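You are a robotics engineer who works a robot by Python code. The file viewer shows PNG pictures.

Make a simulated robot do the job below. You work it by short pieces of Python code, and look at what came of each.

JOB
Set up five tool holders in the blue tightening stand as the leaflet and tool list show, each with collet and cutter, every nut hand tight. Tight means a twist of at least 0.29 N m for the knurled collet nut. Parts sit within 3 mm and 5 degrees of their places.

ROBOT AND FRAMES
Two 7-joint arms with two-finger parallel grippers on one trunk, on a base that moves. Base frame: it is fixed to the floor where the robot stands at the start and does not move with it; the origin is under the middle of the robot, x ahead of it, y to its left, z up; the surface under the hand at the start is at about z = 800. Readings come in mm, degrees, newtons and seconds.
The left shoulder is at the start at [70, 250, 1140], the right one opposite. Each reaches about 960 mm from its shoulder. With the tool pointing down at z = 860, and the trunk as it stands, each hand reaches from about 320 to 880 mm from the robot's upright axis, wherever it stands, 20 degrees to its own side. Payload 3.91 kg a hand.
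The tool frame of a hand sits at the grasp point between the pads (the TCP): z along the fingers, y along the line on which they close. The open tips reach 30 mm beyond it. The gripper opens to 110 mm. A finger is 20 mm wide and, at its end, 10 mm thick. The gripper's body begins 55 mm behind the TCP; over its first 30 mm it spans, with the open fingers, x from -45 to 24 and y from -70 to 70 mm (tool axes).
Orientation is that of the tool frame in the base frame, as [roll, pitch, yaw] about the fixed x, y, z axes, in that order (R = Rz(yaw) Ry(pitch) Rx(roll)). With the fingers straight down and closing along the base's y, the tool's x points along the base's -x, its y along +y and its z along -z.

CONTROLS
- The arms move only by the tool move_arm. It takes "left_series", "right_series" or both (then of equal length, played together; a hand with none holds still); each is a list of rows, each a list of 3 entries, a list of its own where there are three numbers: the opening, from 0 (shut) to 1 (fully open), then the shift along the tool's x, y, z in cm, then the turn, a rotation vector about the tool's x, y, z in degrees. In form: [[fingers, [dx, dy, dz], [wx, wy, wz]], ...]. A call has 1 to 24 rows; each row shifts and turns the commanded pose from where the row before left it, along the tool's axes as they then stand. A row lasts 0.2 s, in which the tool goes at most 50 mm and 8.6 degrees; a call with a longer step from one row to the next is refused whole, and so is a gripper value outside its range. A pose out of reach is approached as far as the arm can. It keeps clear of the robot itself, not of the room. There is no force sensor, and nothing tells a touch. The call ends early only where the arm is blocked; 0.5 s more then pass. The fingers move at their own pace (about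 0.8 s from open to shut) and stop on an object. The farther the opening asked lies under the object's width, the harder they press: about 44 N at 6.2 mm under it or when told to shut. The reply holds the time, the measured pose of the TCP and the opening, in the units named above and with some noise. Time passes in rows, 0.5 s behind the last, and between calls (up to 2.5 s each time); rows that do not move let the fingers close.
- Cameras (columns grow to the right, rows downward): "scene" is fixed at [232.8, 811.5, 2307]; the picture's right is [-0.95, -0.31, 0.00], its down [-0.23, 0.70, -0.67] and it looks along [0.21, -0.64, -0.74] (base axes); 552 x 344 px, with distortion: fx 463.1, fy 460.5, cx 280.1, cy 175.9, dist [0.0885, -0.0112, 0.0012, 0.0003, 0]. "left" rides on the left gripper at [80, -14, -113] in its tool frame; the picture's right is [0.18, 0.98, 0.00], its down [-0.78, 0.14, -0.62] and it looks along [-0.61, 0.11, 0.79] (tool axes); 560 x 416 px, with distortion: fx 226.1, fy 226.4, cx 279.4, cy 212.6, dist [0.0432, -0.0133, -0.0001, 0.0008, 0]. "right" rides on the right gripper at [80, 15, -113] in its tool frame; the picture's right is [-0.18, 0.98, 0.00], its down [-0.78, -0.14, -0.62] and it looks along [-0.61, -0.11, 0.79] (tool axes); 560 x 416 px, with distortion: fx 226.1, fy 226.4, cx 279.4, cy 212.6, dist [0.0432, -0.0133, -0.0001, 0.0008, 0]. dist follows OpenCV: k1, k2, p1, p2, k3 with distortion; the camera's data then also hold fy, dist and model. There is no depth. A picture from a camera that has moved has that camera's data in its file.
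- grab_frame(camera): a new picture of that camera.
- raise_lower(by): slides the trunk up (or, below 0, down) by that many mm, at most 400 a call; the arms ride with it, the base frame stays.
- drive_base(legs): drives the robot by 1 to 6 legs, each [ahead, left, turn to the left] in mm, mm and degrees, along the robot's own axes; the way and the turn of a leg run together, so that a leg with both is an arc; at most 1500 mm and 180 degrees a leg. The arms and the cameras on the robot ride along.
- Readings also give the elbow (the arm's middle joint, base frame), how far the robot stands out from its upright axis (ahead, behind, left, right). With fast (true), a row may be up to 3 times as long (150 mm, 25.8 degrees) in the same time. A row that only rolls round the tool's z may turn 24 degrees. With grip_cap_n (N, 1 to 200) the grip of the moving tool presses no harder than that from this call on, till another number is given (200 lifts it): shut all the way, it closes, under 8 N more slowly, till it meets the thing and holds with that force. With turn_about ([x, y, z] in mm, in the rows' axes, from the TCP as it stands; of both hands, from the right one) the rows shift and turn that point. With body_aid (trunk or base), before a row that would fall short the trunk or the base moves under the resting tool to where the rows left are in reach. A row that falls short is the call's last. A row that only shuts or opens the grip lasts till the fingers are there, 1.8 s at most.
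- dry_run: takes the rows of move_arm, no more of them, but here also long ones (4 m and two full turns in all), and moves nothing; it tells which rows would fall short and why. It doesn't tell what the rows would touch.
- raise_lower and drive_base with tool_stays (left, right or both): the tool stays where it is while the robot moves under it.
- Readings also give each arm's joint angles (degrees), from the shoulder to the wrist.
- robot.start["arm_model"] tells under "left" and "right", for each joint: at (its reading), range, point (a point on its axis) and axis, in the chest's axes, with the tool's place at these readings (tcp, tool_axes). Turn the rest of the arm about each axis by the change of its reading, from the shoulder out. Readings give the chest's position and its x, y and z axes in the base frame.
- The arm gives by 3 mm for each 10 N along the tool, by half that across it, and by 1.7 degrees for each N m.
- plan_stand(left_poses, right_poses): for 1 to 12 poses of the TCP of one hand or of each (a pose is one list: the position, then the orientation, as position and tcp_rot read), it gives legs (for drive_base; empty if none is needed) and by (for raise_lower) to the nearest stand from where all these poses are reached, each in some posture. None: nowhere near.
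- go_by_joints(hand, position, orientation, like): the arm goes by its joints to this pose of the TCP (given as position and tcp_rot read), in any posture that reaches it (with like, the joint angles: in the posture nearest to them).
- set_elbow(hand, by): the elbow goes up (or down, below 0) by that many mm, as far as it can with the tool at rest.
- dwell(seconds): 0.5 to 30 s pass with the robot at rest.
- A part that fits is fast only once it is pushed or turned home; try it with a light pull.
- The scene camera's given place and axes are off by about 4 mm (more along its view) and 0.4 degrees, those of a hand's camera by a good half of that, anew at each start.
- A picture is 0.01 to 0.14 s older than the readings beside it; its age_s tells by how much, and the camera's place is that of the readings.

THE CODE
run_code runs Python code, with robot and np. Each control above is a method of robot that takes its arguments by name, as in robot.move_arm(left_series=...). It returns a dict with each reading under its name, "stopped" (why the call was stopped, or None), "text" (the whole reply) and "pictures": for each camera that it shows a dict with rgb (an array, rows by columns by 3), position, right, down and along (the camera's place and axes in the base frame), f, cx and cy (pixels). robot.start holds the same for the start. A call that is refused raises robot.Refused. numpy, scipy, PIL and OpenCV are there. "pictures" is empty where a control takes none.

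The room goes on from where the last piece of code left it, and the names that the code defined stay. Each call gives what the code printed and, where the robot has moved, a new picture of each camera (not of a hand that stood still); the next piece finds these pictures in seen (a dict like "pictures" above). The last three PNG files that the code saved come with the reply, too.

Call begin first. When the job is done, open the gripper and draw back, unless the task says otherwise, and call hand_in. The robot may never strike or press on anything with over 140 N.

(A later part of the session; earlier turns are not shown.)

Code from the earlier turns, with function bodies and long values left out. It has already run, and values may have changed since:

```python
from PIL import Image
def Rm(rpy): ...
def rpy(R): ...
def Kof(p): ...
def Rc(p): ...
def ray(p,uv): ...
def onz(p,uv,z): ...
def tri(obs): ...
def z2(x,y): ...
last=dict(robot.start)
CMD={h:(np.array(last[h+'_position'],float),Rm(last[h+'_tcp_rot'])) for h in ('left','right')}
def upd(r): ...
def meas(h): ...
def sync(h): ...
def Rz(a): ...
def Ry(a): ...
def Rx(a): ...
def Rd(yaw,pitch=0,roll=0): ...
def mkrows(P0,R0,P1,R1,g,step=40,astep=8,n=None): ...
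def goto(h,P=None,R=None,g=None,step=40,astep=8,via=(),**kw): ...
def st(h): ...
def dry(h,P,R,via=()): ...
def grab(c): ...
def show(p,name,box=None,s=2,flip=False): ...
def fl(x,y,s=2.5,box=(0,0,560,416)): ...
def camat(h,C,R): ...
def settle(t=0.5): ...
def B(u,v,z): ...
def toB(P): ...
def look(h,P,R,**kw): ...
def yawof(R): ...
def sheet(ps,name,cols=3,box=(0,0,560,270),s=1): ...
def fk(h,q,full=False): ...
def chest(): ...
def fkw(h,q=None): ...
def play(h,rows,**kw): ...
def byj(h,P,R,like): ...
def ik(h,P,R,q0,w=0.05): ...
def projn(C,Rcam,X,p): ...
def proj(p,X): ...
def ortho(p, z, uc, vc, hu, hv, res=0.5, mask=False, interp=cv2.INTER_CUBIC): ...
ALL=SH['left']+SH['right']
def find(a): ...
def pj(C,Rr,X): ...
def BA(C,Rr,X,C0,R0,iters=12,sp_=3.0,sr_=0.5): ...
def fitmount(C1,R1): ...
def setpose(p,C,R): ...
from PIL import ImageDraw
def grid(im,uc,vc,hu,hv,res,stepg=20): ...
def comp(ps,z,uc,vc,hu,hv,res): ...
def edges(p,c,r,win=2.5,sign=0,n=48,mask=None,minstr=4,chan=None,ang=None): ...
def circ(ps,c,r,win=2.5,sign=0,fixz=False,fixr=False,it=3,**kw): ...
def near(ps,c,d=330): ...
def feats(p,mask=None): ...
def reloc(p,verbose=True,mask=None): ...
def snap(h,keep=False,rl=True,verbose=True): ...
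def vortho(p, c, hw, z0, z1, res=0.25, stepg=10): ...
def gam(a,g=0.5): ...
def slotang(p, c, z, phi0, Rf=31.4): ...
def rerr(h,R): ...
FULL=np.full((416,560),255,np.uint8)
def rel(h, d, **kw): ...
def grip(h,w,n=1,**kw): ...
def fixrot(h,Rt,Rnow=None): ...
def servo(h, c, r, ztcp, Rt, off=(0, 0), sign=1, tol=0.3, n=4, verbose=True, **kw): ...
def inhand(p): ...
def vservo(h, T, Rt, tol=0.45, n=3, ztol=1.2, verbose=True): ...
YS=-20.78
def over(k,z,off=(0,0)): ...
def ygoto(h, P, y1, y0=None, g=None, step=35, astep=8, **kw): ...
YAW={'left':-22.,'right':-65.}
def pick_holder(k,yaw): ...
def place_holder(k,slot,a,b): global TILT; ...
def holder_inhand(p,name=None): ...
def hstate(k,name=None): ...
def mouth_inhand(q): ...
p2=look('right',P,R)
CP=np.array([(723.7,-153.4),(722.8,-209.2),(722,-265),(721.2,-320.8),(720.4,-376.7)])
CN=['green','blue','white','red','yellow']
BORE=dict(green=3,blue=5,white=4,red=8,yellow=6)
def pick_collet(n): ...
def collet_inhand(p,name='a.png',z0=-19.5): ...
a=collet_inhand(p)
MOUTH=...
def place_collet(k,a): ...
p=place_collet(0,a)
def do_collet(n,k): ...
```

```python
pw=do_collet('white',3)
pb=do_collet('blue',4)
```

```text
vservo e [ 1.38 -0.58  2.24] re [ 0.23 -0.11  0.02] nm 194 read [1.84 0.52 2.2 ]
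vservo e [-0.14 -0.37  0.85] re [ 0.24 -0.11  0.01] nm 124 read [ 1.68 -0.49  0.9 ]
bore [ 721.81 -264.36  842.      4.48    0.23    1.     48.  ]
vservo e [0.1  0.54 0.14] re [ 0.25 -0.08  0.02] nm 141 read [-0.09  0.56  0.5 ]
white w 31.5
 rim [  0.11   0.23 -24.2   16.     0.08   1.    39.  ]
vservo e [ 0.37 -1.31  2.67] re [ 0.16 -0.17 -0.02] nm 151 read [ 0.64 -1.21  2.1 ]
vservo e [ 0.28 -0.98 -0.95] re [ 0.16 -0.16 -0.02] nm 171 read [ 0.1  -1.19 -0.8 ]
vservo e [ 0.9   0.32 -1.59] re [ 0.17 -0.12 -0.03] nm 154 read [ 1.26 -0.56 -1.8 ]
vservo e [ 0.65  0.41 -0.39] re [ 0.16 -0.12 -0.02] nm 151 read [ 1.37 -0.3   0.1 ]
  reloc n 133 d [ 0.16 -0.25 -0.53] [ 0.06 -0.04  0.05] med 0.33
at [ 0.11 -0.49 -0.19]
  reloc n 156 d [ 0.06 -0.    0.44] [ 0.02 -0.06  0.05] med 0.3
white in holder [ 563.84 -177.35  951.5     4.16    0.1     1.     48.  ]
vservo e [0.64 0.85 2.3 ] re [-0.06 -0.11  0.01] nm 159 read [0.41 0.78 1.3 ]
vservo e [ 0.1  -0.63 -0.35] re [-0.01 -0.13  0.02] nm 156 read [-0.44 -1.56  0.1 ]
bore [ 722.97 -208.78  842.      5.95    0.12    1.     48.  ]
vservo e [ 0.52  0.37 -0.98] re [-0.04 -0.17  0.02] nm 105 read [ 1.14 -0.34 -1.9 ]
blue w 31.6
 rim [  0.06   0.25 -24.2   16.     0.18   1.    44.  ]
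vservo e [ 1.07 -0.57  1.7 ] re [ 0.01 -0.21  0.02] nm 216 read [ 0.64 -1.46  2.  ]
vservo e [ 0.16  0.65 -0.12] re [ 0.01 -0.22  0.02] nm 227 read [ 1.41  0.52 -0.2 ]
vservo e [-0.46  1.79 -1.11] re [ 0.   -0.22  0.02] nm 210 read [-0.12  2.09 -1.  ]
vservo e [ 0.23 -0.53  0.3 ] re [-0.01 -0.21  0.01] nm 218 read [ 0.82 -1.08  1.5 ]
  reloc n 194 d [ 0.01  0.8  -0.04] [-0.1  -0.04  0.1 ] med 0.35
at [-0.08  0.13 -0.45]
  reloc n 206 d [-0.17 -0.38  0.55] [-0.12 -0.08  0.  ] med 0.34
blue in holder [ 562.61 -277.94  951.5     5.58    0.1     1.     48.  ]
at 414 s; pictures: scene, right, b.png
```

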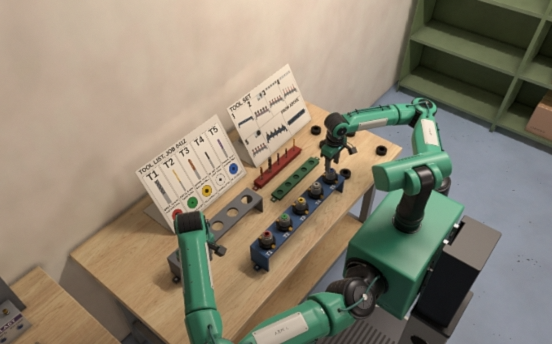

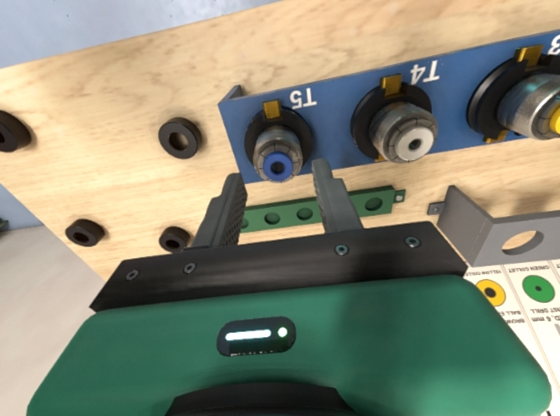

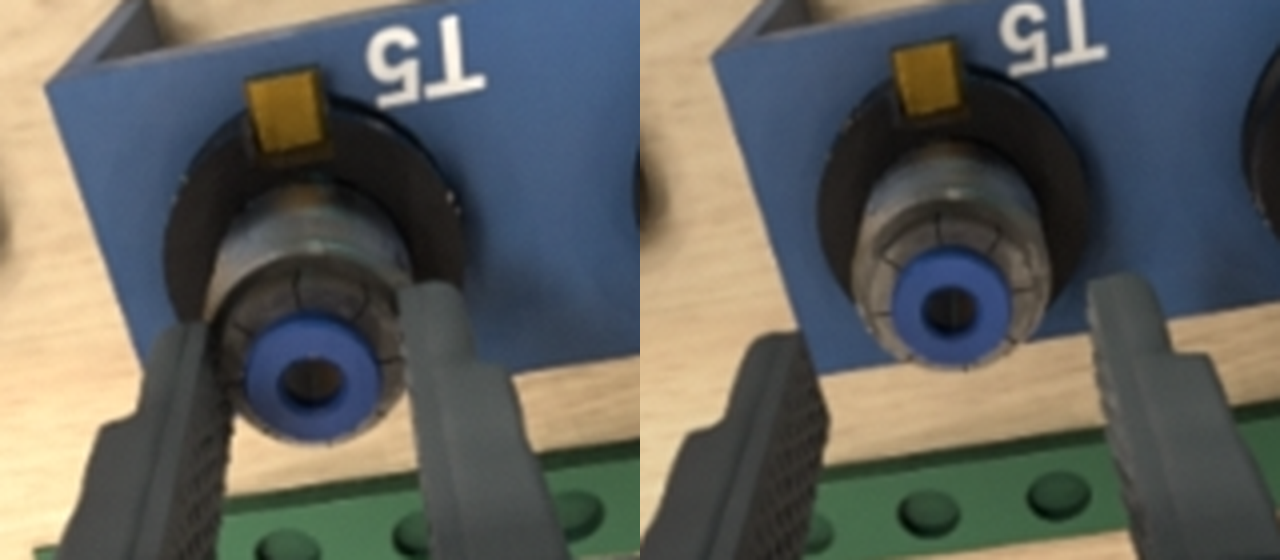

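```python
W=[]
rel('right',(0,0,30),g=1.0)
for (u,v,z,y) in [(640,-230,1020,YS),(640,-60,1020,YS),(640,80,1020,YS),(540,60,1040,YS),(540,-90,1040,YS),(540,-230,1040,YS)]:
    ygoto('right',B(u,v,z),y);settle();W.append(snap('right',verbose=False))
ORD=['red','green','yellow','white','blue']
for k,n in enumerate(ORD):
    c=np.r_[MOUTH[k][:2],952];print(n,circ(near(W,c,300),c,BORE[n]+.3,win=1.5,sign=1),circ(near(W,c,300),c,12,win=1.2,sign=0,ang=np.r_[-100:101:6]))
U=[]
for (u,v,z,pt) in [(740,-200,960,25),(740,-330,960,25)]:
    goto('right',B(u,v,z+70),Rd(YS,pt));U.append(look('right',B(u,v,z),Rd(YS,pt)))
sheet(U,'a.png',cols=1,s=2.5)
```

```text
red [566.59 122.34 953.43   8.06   0.17   3.   129.  ] [566.58 122.26 953.56  11.92   0.11   3.    82.  ]
green [565.67  22.53 953.09   3.37   0.21   4.   186.  ] [565.6   22.88 952.7   12.07   0.19   4.   105.  ]
yellow [563.9  -76.97 953.16   6.06   0.1    5.   235.  ] [563.85 -77.04 953.62  11.94   0.18   5.   148.  ]
white [ 562.94 -177.08  953.07    4.03    0.1     3.    144.  ] [ 562.74 -177.12  953.4    12.16    0.1     3.     94.  ]
blue [ 561.33 -277.01  954.7     5.76    0.2     2.     96.  ] [ 561.63 -276.91  954.6    11.63    0.16    2.     60.  ]
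  reloc n 106 d [-0.53 -0.5  -0.41] [0.01 0.05 0.09] med 0.48
  reloc n 159 d [-0.03 -0.65 -0.13] [-0.03 -0.02  0.06] med 0.49
at 432 s; pictures: scene, right, a.png
```

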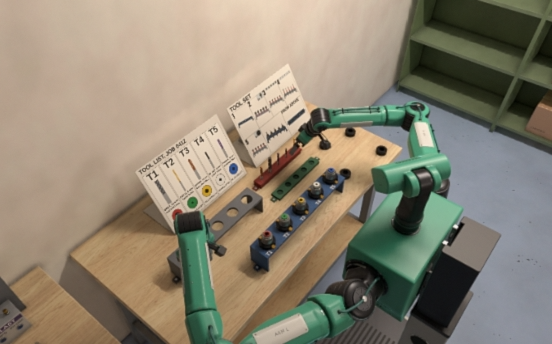

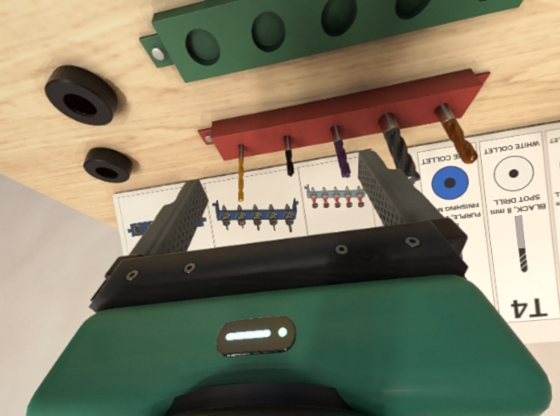

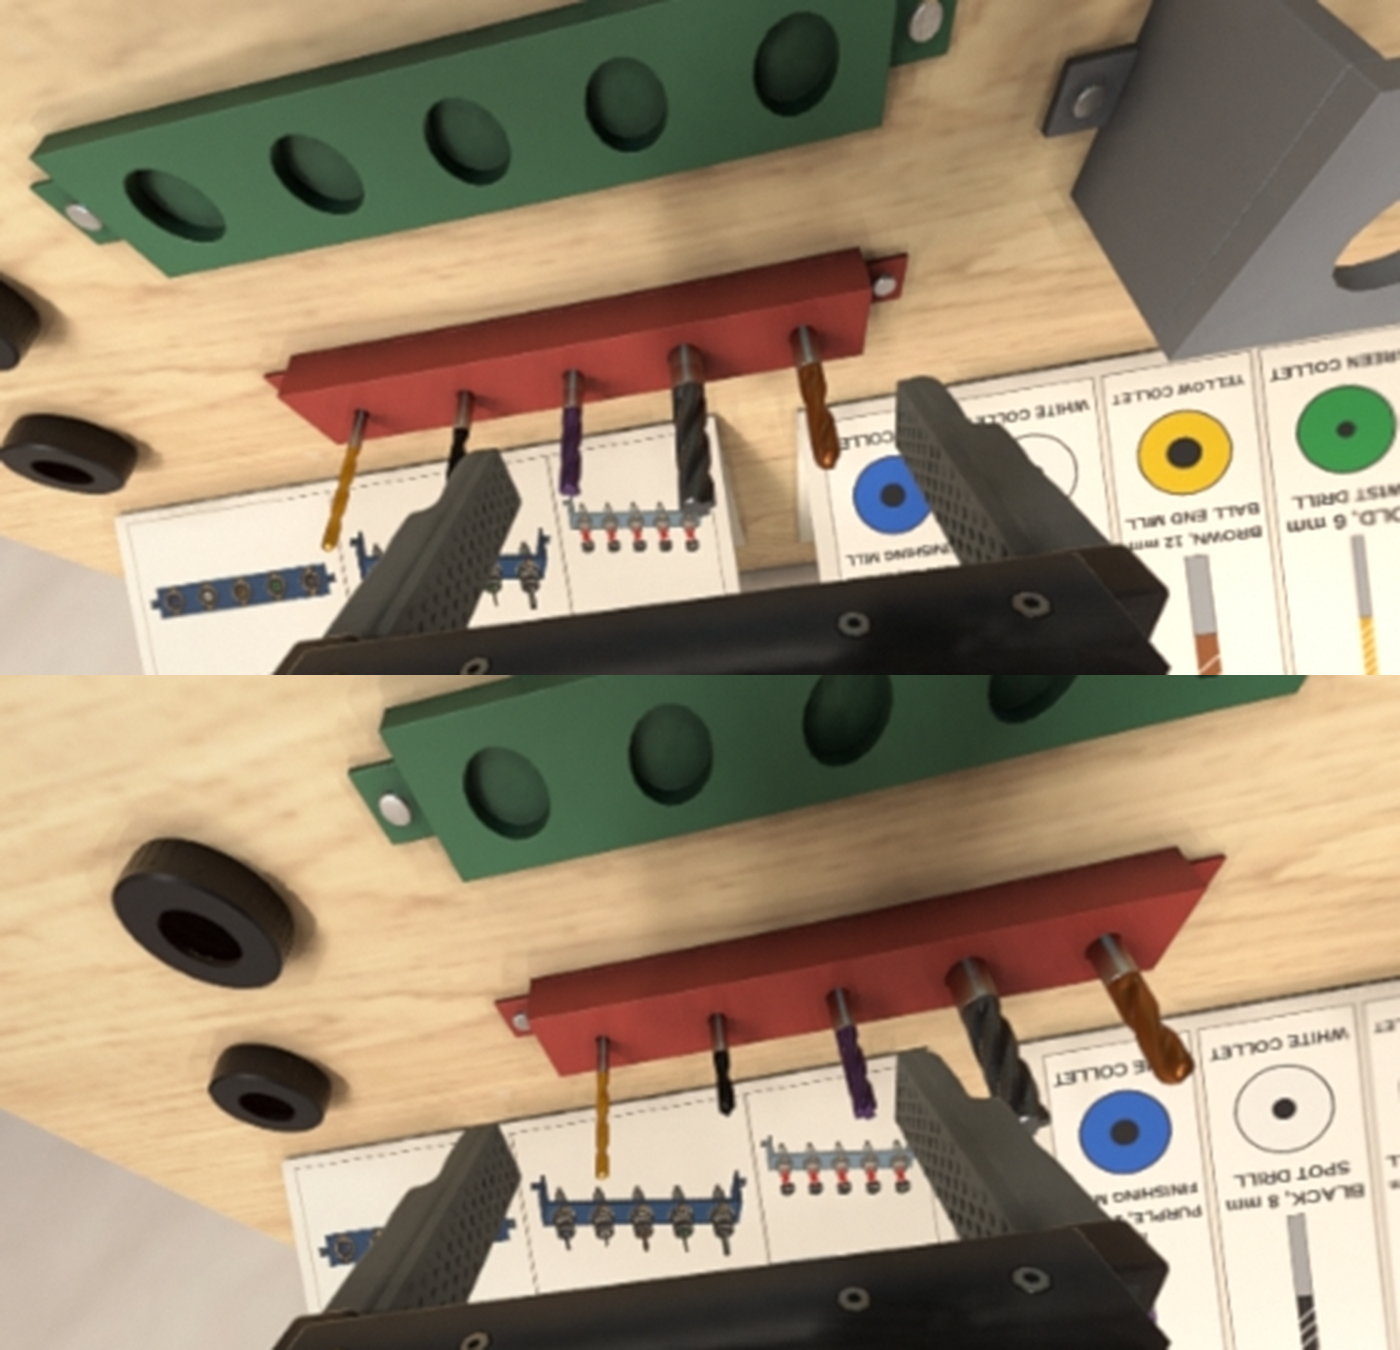

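```python
KN=['brown','grey','purple','black','gold'];KD=dict(brown=12,grey=16,purple=10,black=8,gold=6)
KP=np.array([(814.5,-154),(813.8,-210),(813,-266),(812.3,-322),(811.5,-378)])
rows=[]
for p in (U[1],ALL[34],ALL[0]):
    print(toB(p['position']))
    rows.append(np.hstack([vortho(p,KP[i],20,815,915,0.17,10) for i in range(5)]))
Image.fromarray(np.vstack(rows)).save('a.png')
```

```text
[ 622.62 -309.   1028.48]
[ 701.92 -587.04 1113.12]
[ 680.42    5.41 1193.48]
at 432 s; pictures: a.png
```

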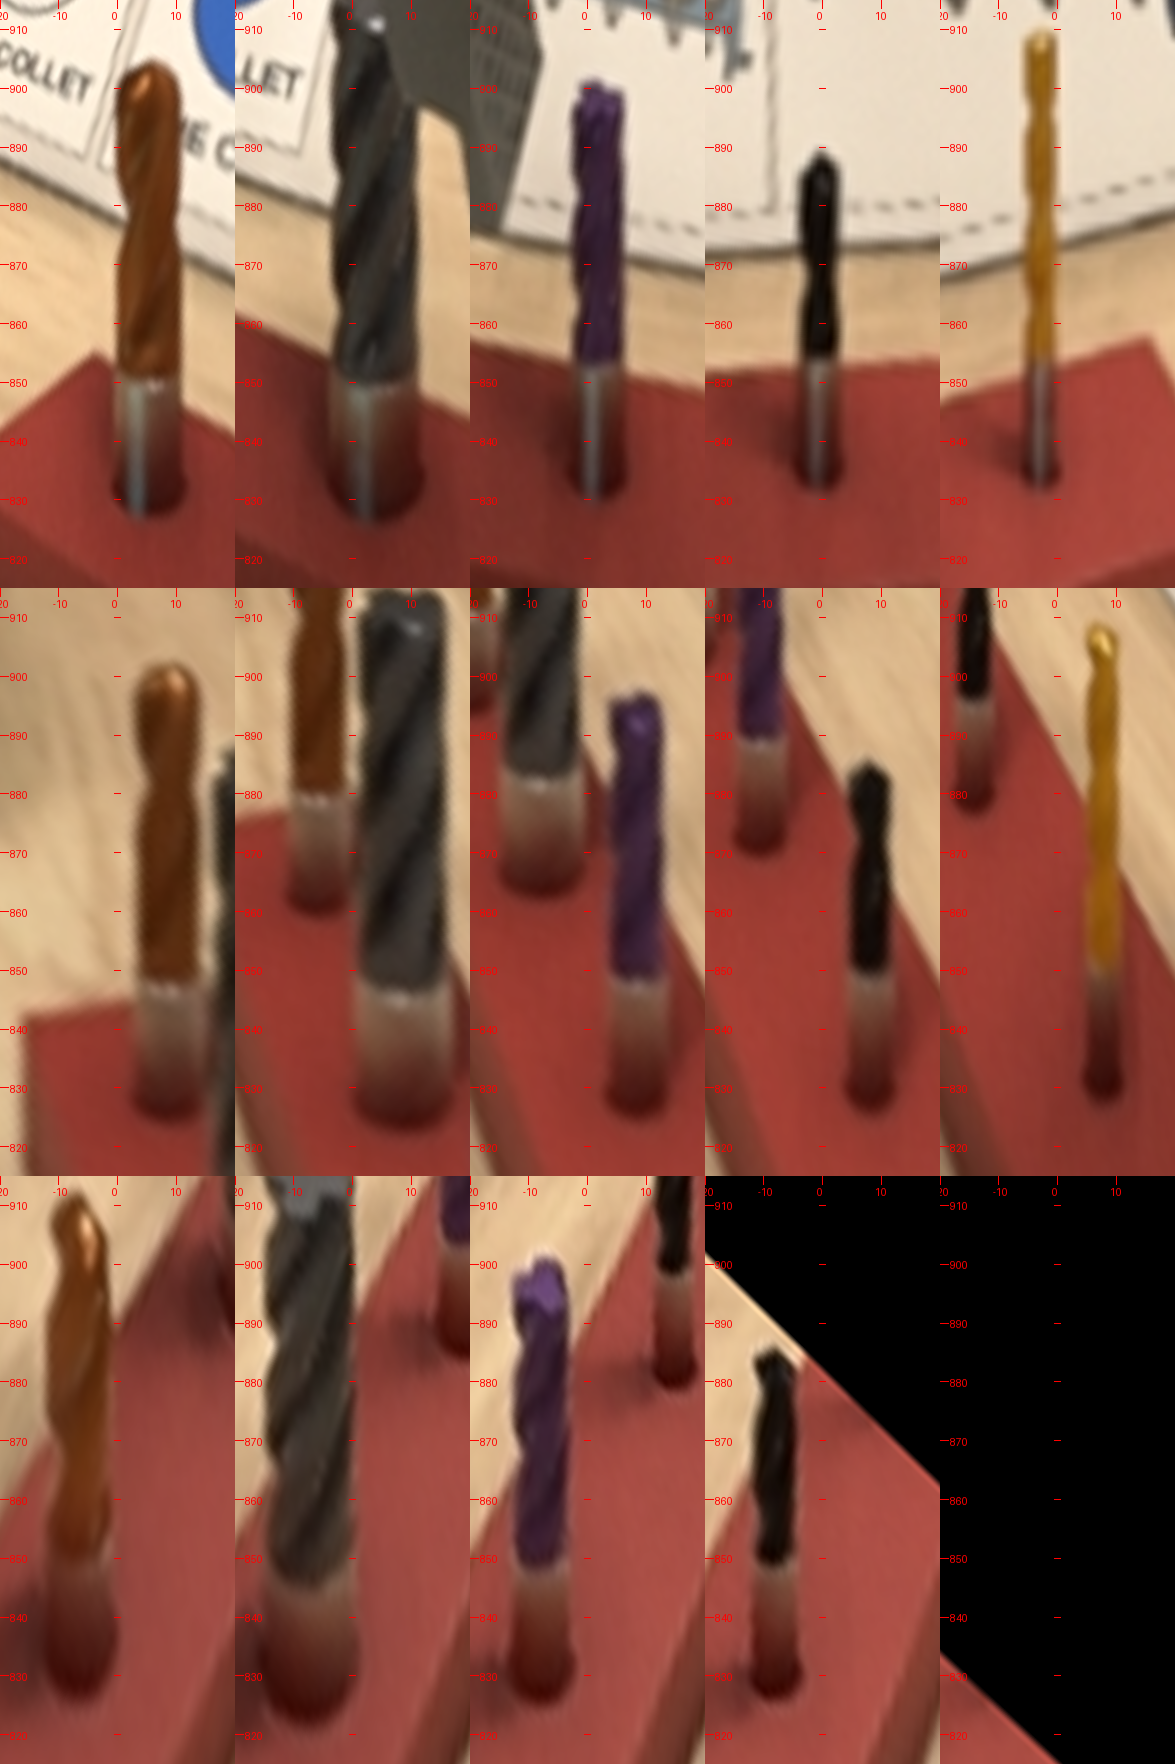

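```python
off={0:[5.3,4.0,1.7,-0.7,-3.0],1:[8.4,8.4,8.3,8.0,7.9],2:[-6.6,-7.2,-7.9,-8.4,None]}
ps=(U[1],ALL[34],ALL[0])
for i in range(5):
    A=[];b_=[]
    for j,p in enumerate(ps):
        if off[j][i] is None: continue
        C=toB(p['position']);d=KP[i]-C[:2];d/=np.linalg.norm(d);A.append([d[1],-d[0]]);b_.append(off[j][i])
    s=np.linalg.lstsq(np.array(A),np.array(b_),rcond=None)[0];KP[i]+=s;print(KN[i],KP[i],np.array(A)@s-b_)
rows=[]
for p in (U[0],U[1],p2):
    rows.append(np.hstack([vortho(p,KP[i],20,815,915,0.17,10) for i in range(5)]))
Image.fromarray(np.vstack(rows)).save('a.png')
```

```text
brown [ 823.12 -153.93] [ 0.06 -0.07 -0.04]
grey [ 822.43 -210.12] [ 0.07 -0.1  -0.07]
purple [ 821.77 -265.82] [ 0.05 -0.07 -0.06]
black [ 821.16 -321.82] [-0.09  0.11  0.12]
gold [ 820.39 -378.05] [-0.  0.]
at 432 s; pictures: a.png
```

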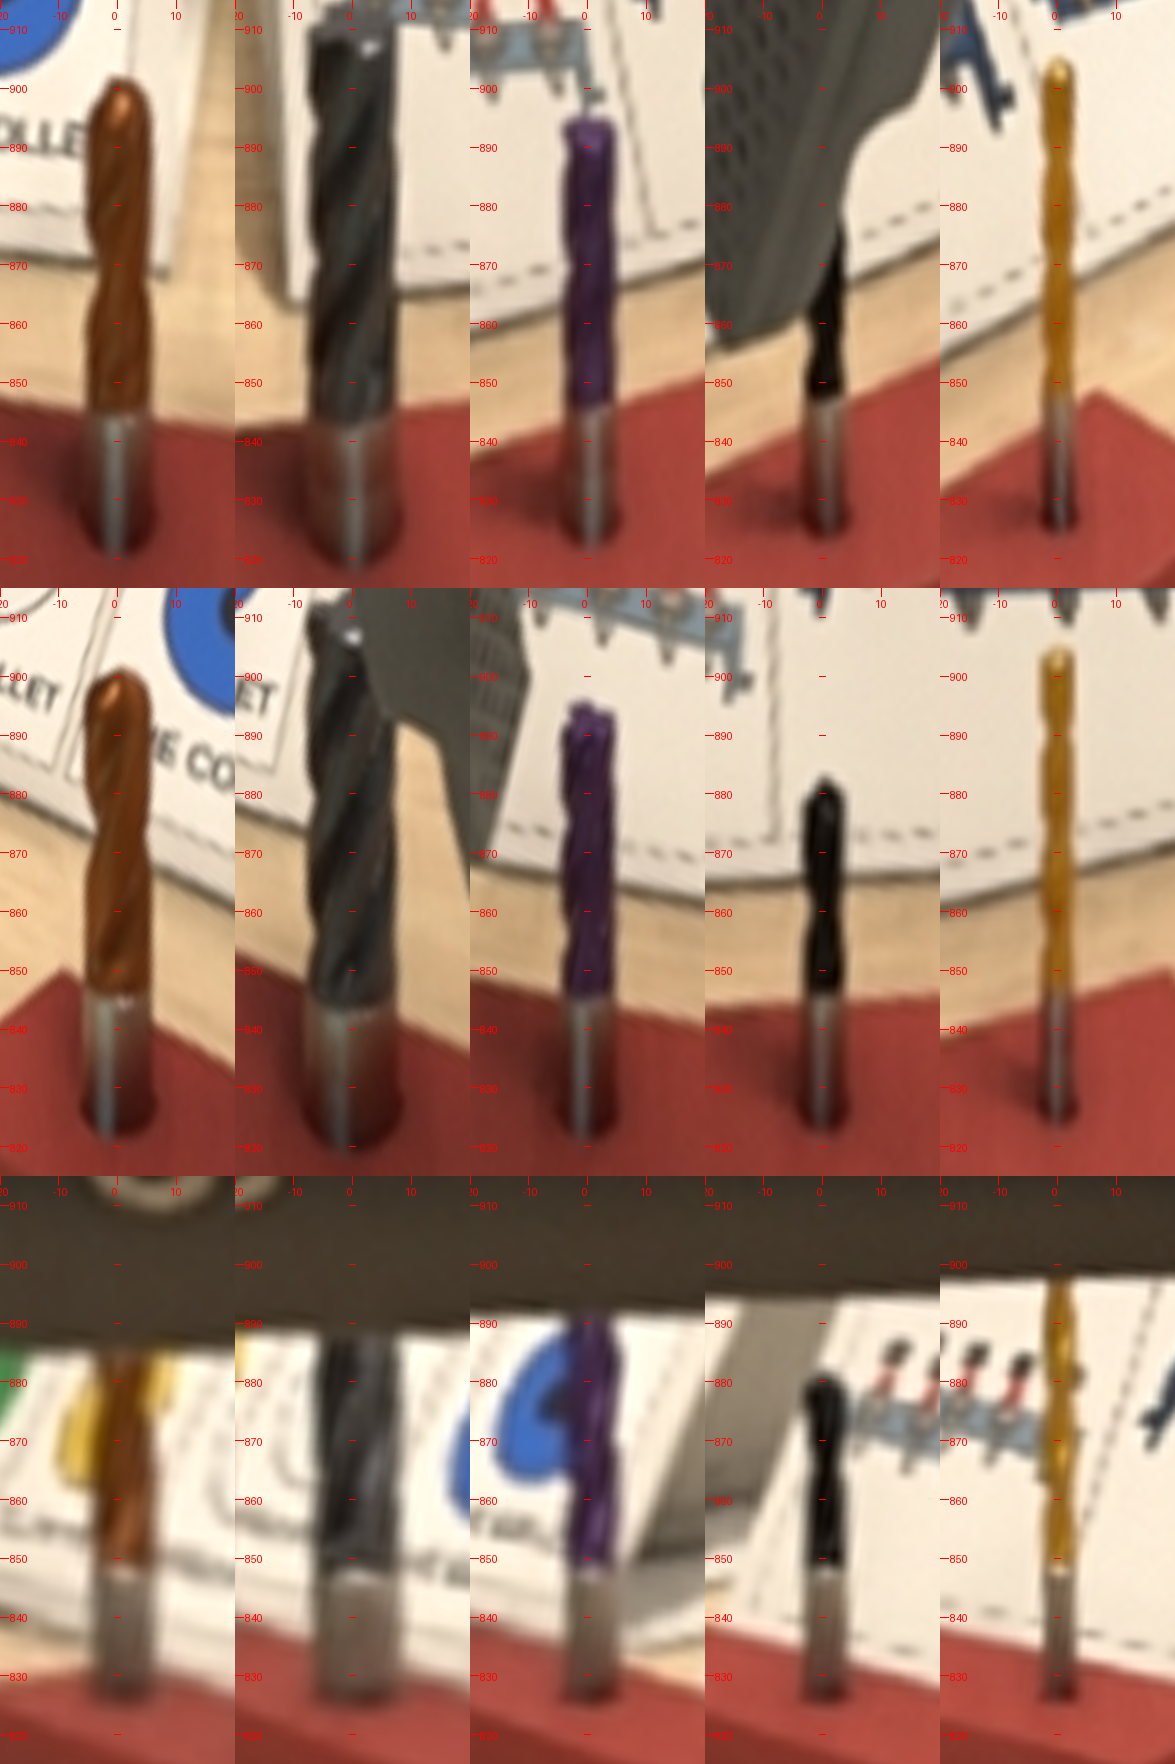

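```python
KT=dict(brown=899.5,grey=908,purple=892,black=881,gold=904)
goto('right',B(740,-330,1030),Rd(YS));YAW['right']=YS
def approach_cutter(n):
    i=KN.index(n);Rt=Rd(YS);P=toB(CMD['right'][0])
    goto('right',B(*KP[i],1030),Rt,via=[(B(P[0],P[1],max(P[2],1030)),None)],g=(KD[n]+20)/110)
    goto('right',B(*KP[i],950),Rt,step=25);settle()
    p=vservo('right',np.r_[KP[i],950],Rt,tol=2,ztol=3,n=1)
    rel('right',(0,0,-55),step=15);settle()
    p=vservo('right',np.r_[KP[i],895],Rt,tol=1,ztol=3,n=1)
    e=np.r_[KP[i],884]-toB(p['Pv']);rel('right',e,step=6);settle()
    p=vservo('right',np.r_[KP[i],884],Rt,tol=0.8,ztol=1.2,n=2)
    return p
p=approach_cutter('grey');show(p,'a.png',box=(180,80,380,240),s=4)
```

```text
vservo e [ 1.8  -0.45  0.44] re [0.1  0.03 0.11] nm 113 read [ 0.61 -0.03  0.4 ]
vservo e [ 1.47 -0.96  1.13] re [0.09 0.09 0.09] nm 50 read [ 1.76 -1.74  1.1 ]
vservo e [0.19 0.14 0.01] re [0.14 0.17 0.11] nm 55 read [ 0.97 -0.43  0.6 ]
vservo e [-0.61  0.31 -0.33] re [0.03 0.09 0.08] nm 41 read [-1.03 -0.2  -1.3 ]
at 442 s; pictures: scene, right, a.png
```

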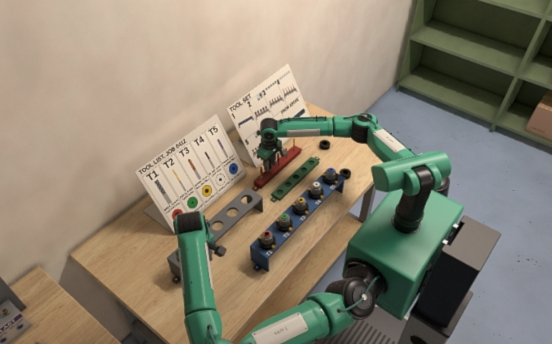

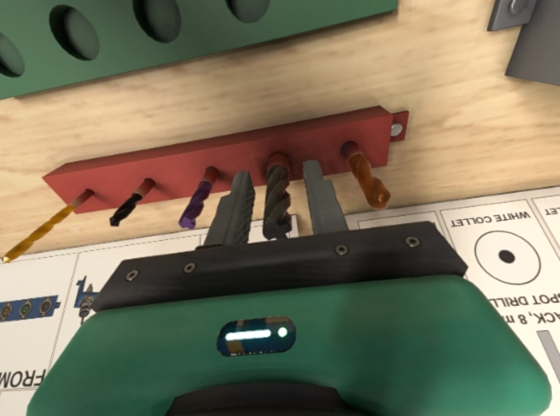

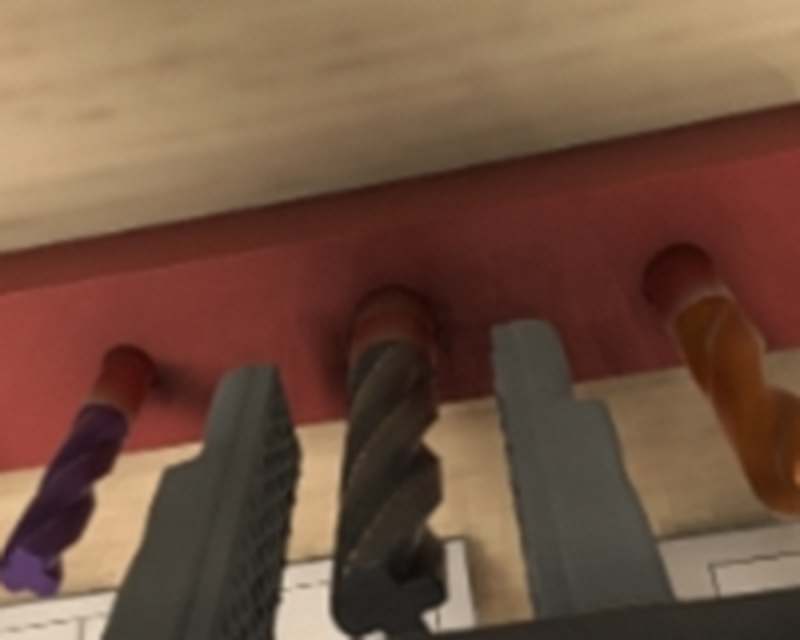

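```python
def take_cutter(n):
    i=KN.index(n)
    grip('right',0,grip_cap_n=30);settle();print(n,'w',last['right_grip_width'])
    p=snap('right');Pv=toB(p['Pv']);g=np.r_[KP[i]-Pv[:2],849-Pv[2]];print('axis and shank line rel TCP',g)
    rel('right',(0,0,35),step=7);rel('right',(0,0,90),step=25);settle()
    return g
def cutter_view(p,n,g,name='a.png'):
    q=inhand(p);r=KD[n]/2
    a1=vortho(q,(g[0],0.1),15,-95,-20,0.1,5)
    zb=g[2]-48
    a2=grid(ortho(q,zb,0,0,15,15,0.04),0,0,15,15,0.04,2)
    Image.fromarray(np.hstack([a1,a2])).save(name)
    return q
g=take_cutter('grey')
p=snap('right');q=cutter_view(p,'grey',g)
```

```text
grey w 15.5
  reloc n 44 d [ 0.16 -0.09 -1.05] [ 0.03 -0.02  0.01] med 0.66
axis and shank line rel TCP [ -0.46   0.   -35.68]
  reloc n 168 d [-0.07 -0.01 -0.04] [ 0.03 -0.02  0.03] med 0.48
at 447 s; pictures: scene, right, a.png
```

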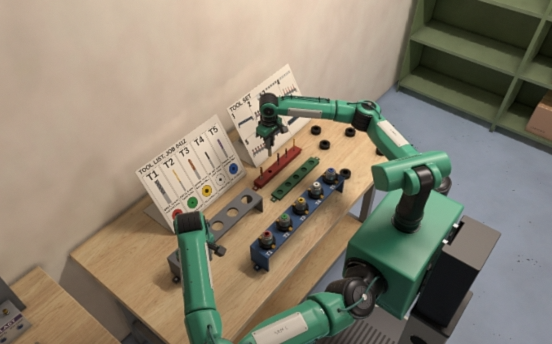

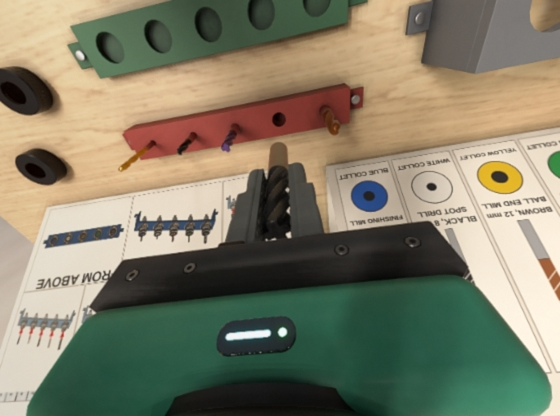

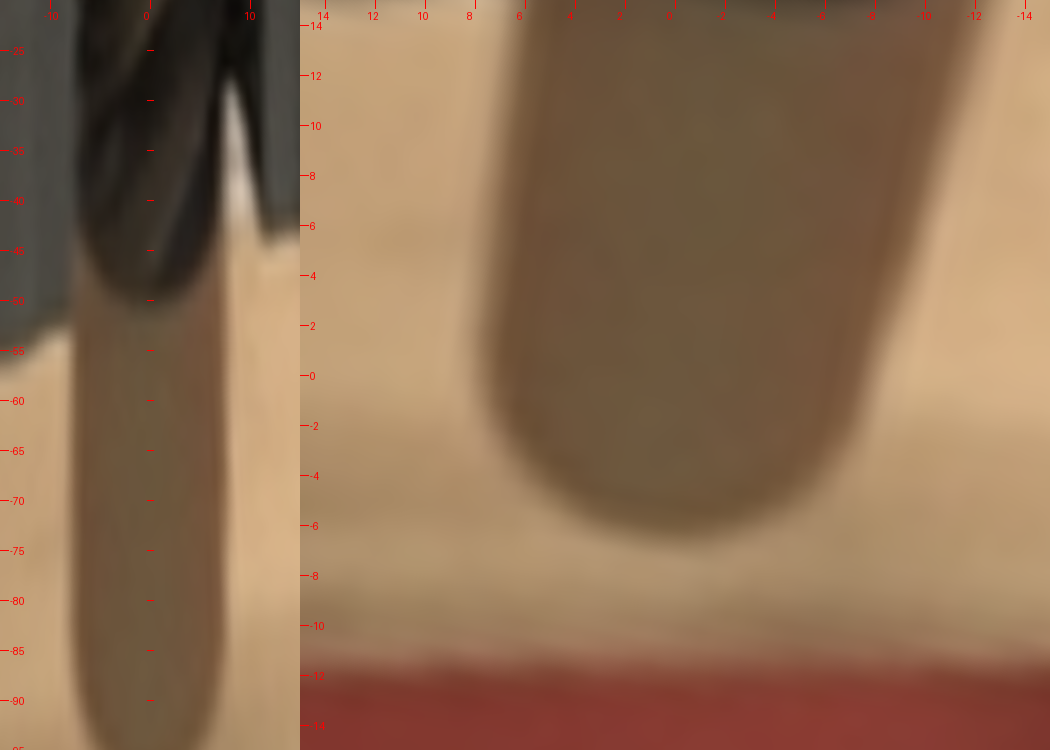

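```python
def endfit(q,n,g,zb):
    r=KD[n]/2-0.25
    return circ([q],[g[0],0.15,zb],r,win=1.5,sign=0,fixz=True,fixr=True,mask=FULL,ang=np.r_[85:255:6],minstr=2)
for zb in(-78,-79,-80,-81): print(endfit(q,'grey',g,zb))
COL=np.array([(566.75,122.45,953.3),(565.65,22.65,953.3),(564.05,-77.05,953.3),(562.9,-177.1,953.3),(561.6,-277.2,953.3)])
ZB=g[2]-44.5;e=endfit(q,'grey',g,ZB);TIP=np.r_[e[:2],ZB];print(TIP)
def tipw(p,tip): return toB(p['Pv']+p['Rv']@np.array([-tip[0],tip[1],-tip[2]]))
def align_view(p,k,n,name='a.png'):
    c=COL[k];t=tipw(p,TIP);res=0.04;I=Image.fromarray(grid(ortho(p,c[2],c[0],c[1],15,15,res),c[0],c[1],15,15,res,2));d=ImageDraw.Draw(I)
    for r in(KD[n]/2,12):
        for a in np.radians(np.arange(0,360,15)):
            x=(15+r*np.cos(a))/res;y=(15+r*np.sin(a))/res;d.ellipse([x-1.5,y-1.5,x+1.5,y+1.5],fill=(0,255,255))
    I.save(name)
def ring(p,k,n):
    return circ([p],COL[k],12,win=1.2,sign=0,fixz=True,fixr=True,mask=FULL,ang=np.r_[-110:-35:4,25:110:4],minstr=3)
def hover(k,gap):
    Rt=Rd(YS);T=COL[k]-TIP+[0,0,gap];P=toB(CMD['right'][0])
    goto('right',B(T[0],T[1],1100),Rt,via=[(B(P[0],P[1],1100),None)],step=35)
    goto('right',B(*T)+[0,0,10],Rt,step=20);settle()
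    p=vservo('right',T+[0,0,10],Rt,tol=1,n=1)
    e=T-toB(p['Pv']);rel('right',e,step=5);settle()
    return vservo('right',T,Rt,tol=0.5,n=3)
p=hover(0,4);print('tip - collet',tipw(p,TIP)-COL[0],ring(p,0,'grey'));align_view(p,0,'grey')
```

```text
[ -0.96   0.35 -78.     7.75   0.     1.    29.  ]
[ -0.6    0.29 -79.     7.75   0.     1.    29.  ]
[ -0.25   0.22 -80.     7.75   0.02   1.    29.  ]
[  0.11   0.15 -81.     7.75   0.     1.    29.  ]
[ -0.18   0.2  -80.18]
vservo e [ 1.64 -2.96  2.32] re [ 0.03 -0.18  0.05] nm 247 read [ 1.25 -2.98  1.98]
vservo e [-0.87  0.24 -0.17] re [ 0.06 -0.16  0.06] nm 226 read [-0.9   0.6   0.28]
vservo e [-0.3   1.52 -1.03] re [ 0.03 -0.17  0.06] nm 238 read [ 0.22  2.18 -1.92]
vservo e [ 0.21 -0.46  0.49] re [ 0.05 -0.15  0.05] nm 198 read [ 0.16 -0.29  0.68]
vservo e [ 0.02  0.54 -1.19] re [ 0.05 -0.13  0.06] nm 224 read [-0.52  0.42 -0.92]
vservo e [-0.49 -0.27  0.32] re [ 0.07 -0.15  0.06] nm 226 read [-0.25 -0.02  0.28]
tip - collet [0.28 0.17 3.68] [566.05 122.85 953.3   12.     0.21   1.    35.  ]
at 458 s; pictures: scene, right, a.png
```

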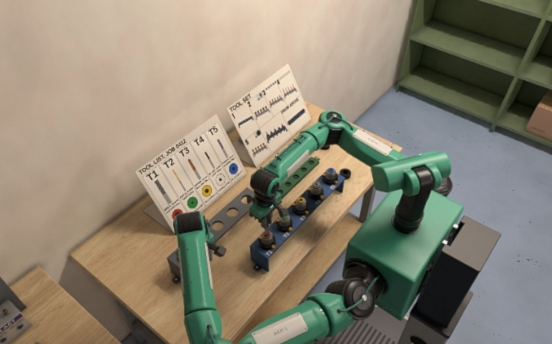

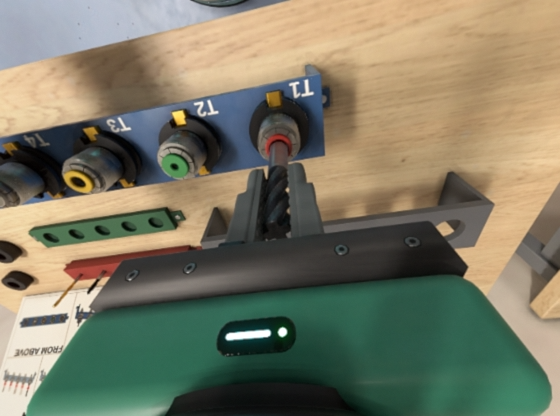

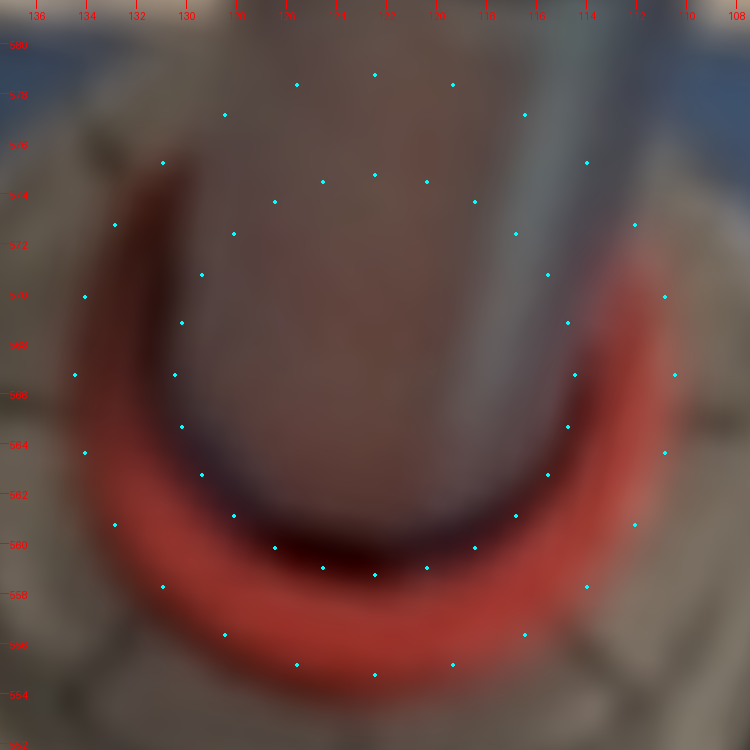

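```python
def dstep(k,dz,dxy=(0,0),step=3):
    z0=toB(CMD['right'][0])[2]
    rel('right',(dxy[0],dxy[1],dz),step=step);settle();p=snap('right',verbose=False);t=tipw(p,TIP)-COL[k]
    lag=(toB(p['Pv'])[2]+toB(p['P'])[2])/2-toB(CMD['right'][0])[2]
    print('tip - collet',t,'lag',round(lag,1),'rerr',toB(rerr('right',CMD['right'][1])));return p,t,lag
lag0=toB(p['Pv'])[2]-toB(CMD['right'][0])[2];print(lag0)
p,t,lag=dstep(0,-8)
for i in range(4):
    if lag-lag0>2.5: break
    p,t,lag=dstep(0,-8,-t[:2]*.5)
```

```text
-0.7434878641738578
tip - collet [-0.66  0.5  -4.63] lag -1.0 rerr [-0.1   0.1  -0.12]
tip - collet [ -0.81  -0.25 -13.08] lag -2.1 rerr [ 0.    0.1  -0.12]
tip - collet [  0.13   0.14 -20.51] lag -1.0 rerr [ 0.1   0.2  -0.12]
tip - collet [ -0.06  -0.1  -28.98] lag -1.6 rerr [ 0.    0.1  -0.12]
tip - collet [ -0.09   0.51 -36.76] lag -1.0 rerr [ 0.    0.1  -0.12]
at 465 s; pictures: scene, right
```

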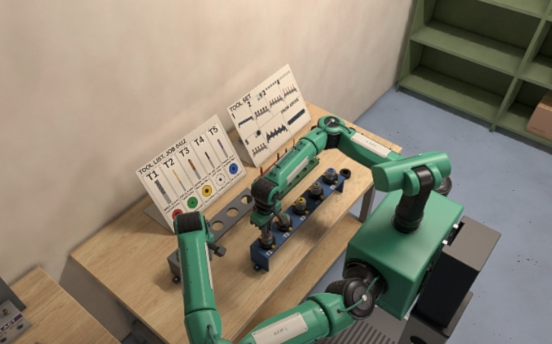

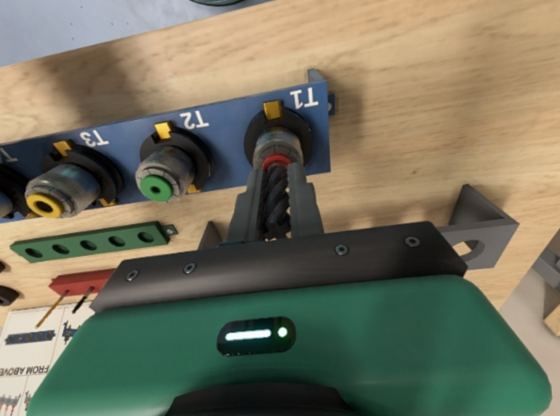

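```python
for i in range(3):
    p,t,lag=dstep(0,-3.5,step=2)
    if lag-lag0>1.8: break
show(p,'a.png',box=(200,100,360,240),s=5)
```

```text
tip - collet [ -0.42   0.41 -37.56] lag 1.1 rerr [-0.   -0.1  -0.12]
at 466 s; pictures: scene, a.png
```

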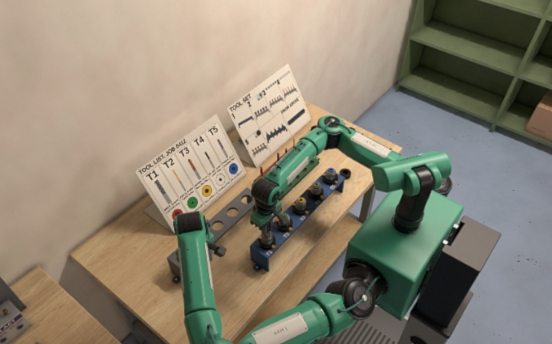

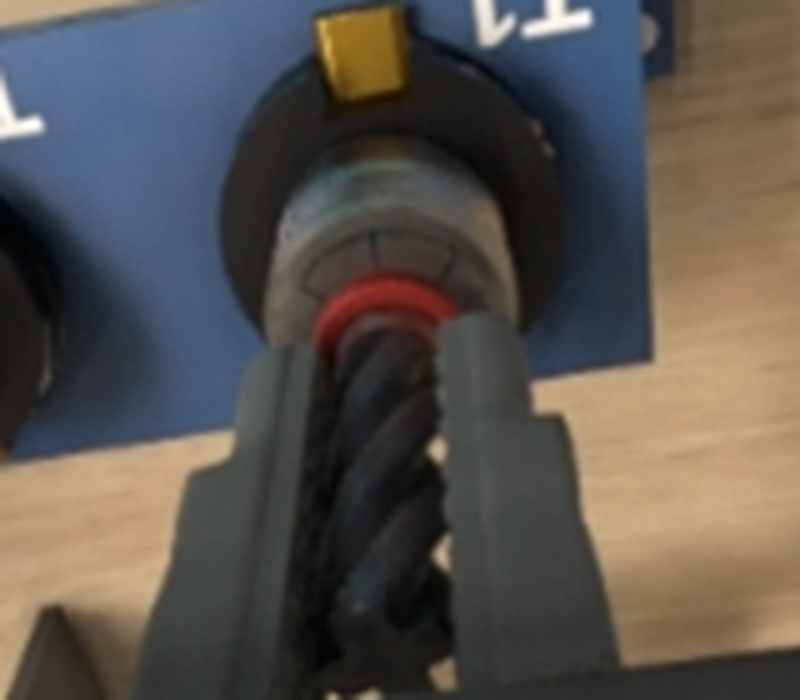

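```python
p,t,lag=dstep(0,-2,step=2)
rel('right',(0,0,2.5));grip('right',36);settle()
pa=snap('right',verbose=False)
rel('right',(0,0,75),step=20);settle();pb=snap('right',verbose=False)
Image.fromarray(np.hstack([vortho(pa,COL[0],25,935,1040,0.15,5),vortho(pb,COL[0],25,935,1040,0.15,5)])).save('a.png')
```

```text
tip - collet [ -0.43   0.48 -37.53] lag 3.1 rerr [-0.   -0.1  -0.12]
at 471 s; pictures: scene, right, a.png
```

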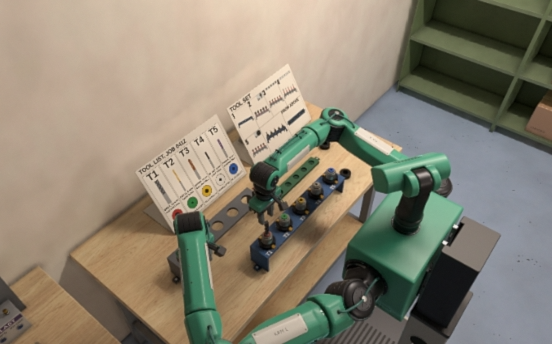

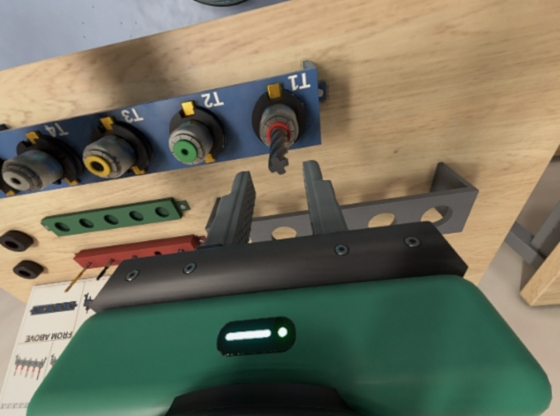

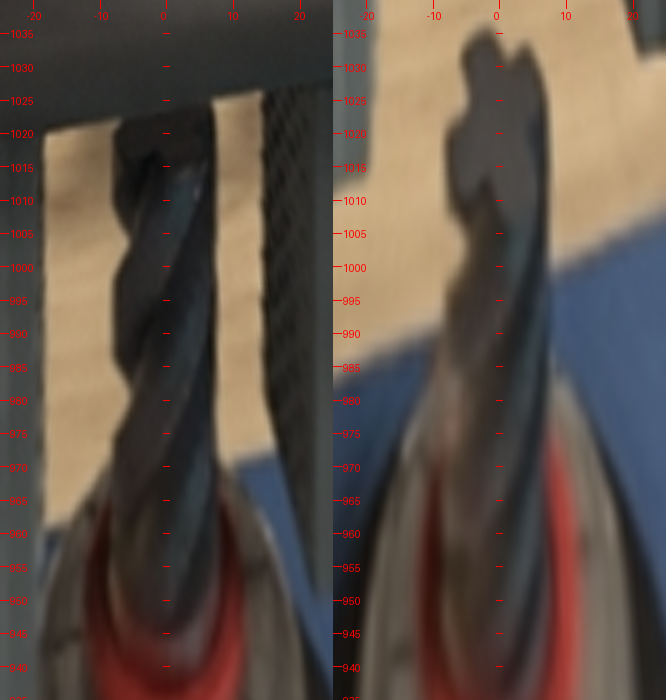

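```python
def hover(k,gap):
    Rt=Rd(YS);T=COL[k]-TIP+[0,0,gap];P=toB(CMD['right'][0])
    goto('right',B(T[0],T[1],1120),Rt,via=[(B(P[0],P[1],1080),None)],step=35)
    goto('right',B(*T)+[0,0,10],Rt,step=20);settle()
    p=vservo('right',T+[0,0,10],Rt,tol=1,n=1,verbose=False)
    e=T-toB(p['Pv']);rel('right',e,step=5);settle()
    return vservo('right',T,Rt,tol=0.45,n=5)
def fetch_cutter(n,k):
    global TIP
    P=toB(CMD['right'][0]);goto('right',B(700,P[1]-30,1075),via=[(B(P[0],P[1],max(P[2],1075)),None)])
    p=approach_cutter(n);i=KN.index(n)
    e=np.r_[KP[i],884]-toB(p['Pv']);assert np.abs(e).max()<2,e
    g=take_cutter(n);p=snap('right',rl=False);q=cutter_view(p,n,g,'b.png')
    ZB=g[2]-44.2;e=endfit(q,n,g,ZB);TIP=np.r_[e[:2],ZB];print('TIP',TIP,e)
    p=hover(k,4);print('tip - collet',tipw(p,TIP)-COL[k],'ring-COL',ring(p,k,n)[:3]-COL[k]);align_view(p,k,n)
    return p
def insert(k,p):
    lag0=(toB(p['Pv'])[2]+toB(p['P'])[2])/2-toB(CMD['right'][0])[2]
    t=tipw(p,TIP)-COL[k]
    p,t,lag=dstep(k,-t[2]-4.5)
    if lag-lag0>2.2 or t[2]>-2.5:
        print('not in');rel('right',(0,0,8));settle();return False
    for dz in (-9,-12,-9):
        p,t,lag=dstep(k,dz,-t[:2]*.5)
        if lag-lag0>3: print('binding');return False
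    for j in range(3):
        p,t,lag=dstep(k,max(-4.5,-39.5-t[2]),step=2)
        if lag-lag0>2: break
    if t[2]>-36.3: print('high');return False
    rel('right',(0,0,1.5));grip('right',last['right_grip_width']+20);rel('right',(0,0,75),step=20);settle()
    return True
p=fetch_cutter('brown',2)
```

```text
vservo e [ 2.11 -0.2   0.56] re [ 0.06 -0.16  0.1 ] nm 87 read [ 1.63 -0.86  0.1 ]
vservo e [-0.93 -0.6   0.91] re [ 0.11 -0.1   0.09] nm 84 read [-1.   -1.82  1.1 ]
vservo e [ 0.23 -1.64  1.2 ] re [ 0.06 -0.15  0.08] nm 44 read [-0.41 -1.71  1.7 ]
vservo e [ 0.11  0.8  -0.5 ] re [ 0.08 -0.17  0.13] nm 45 read [-0.23  1.02 -1.1 ]
vservo e [-0.62 -0.75  0.13] re [ 0.17 -0.13  0.12] nm 38 read [-0.85 -1.66  0.3 ]
vservo e [-0.21 -0.18  0.28] re [ 0.12 -0.11  0.1 ] nm 43 read [-0.32 -1.36  0.2 ]
brown w 11.0
  reloc n 39 d [-0.16  0.22 -0.73] [0.02 0.08 0.05] med 0.72
axis and shank line rel TCP [ -0.19   0.59 -34.85]
TIP [ -0.62   0.49 -79.05] [ -0.62   0.49 -79.05   5.75   0.01   1.    29.  ]
vservo e [-1.36 -0.1   0.16] re [ 0.11 -0.1   0.04] nm 124 read [-1.61 -0.26  0.95]
vservo e [-0.12  0.76  0.08] re [ 0.11 -0.09  0.06] nm 117 read [ 0.23 -0.66  0.55]
vservo e [ 0.22 -0.43  0.  ] re [ 0.12 -0.07  0.05] nm 114 read [ 1.01 -0.16  0.35]
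vservo e [ 0.22 -0.34  0.03] re [ 0.11 -0.07  0.05] nm 117 read [ 1.01 -0.16  0.45]
tip - collet [-0.31  0.2   3.97] ring-COL [-0.55 -0.11  0.  ]
at 496 s; pictures: scene, right, b.png, a.png
```

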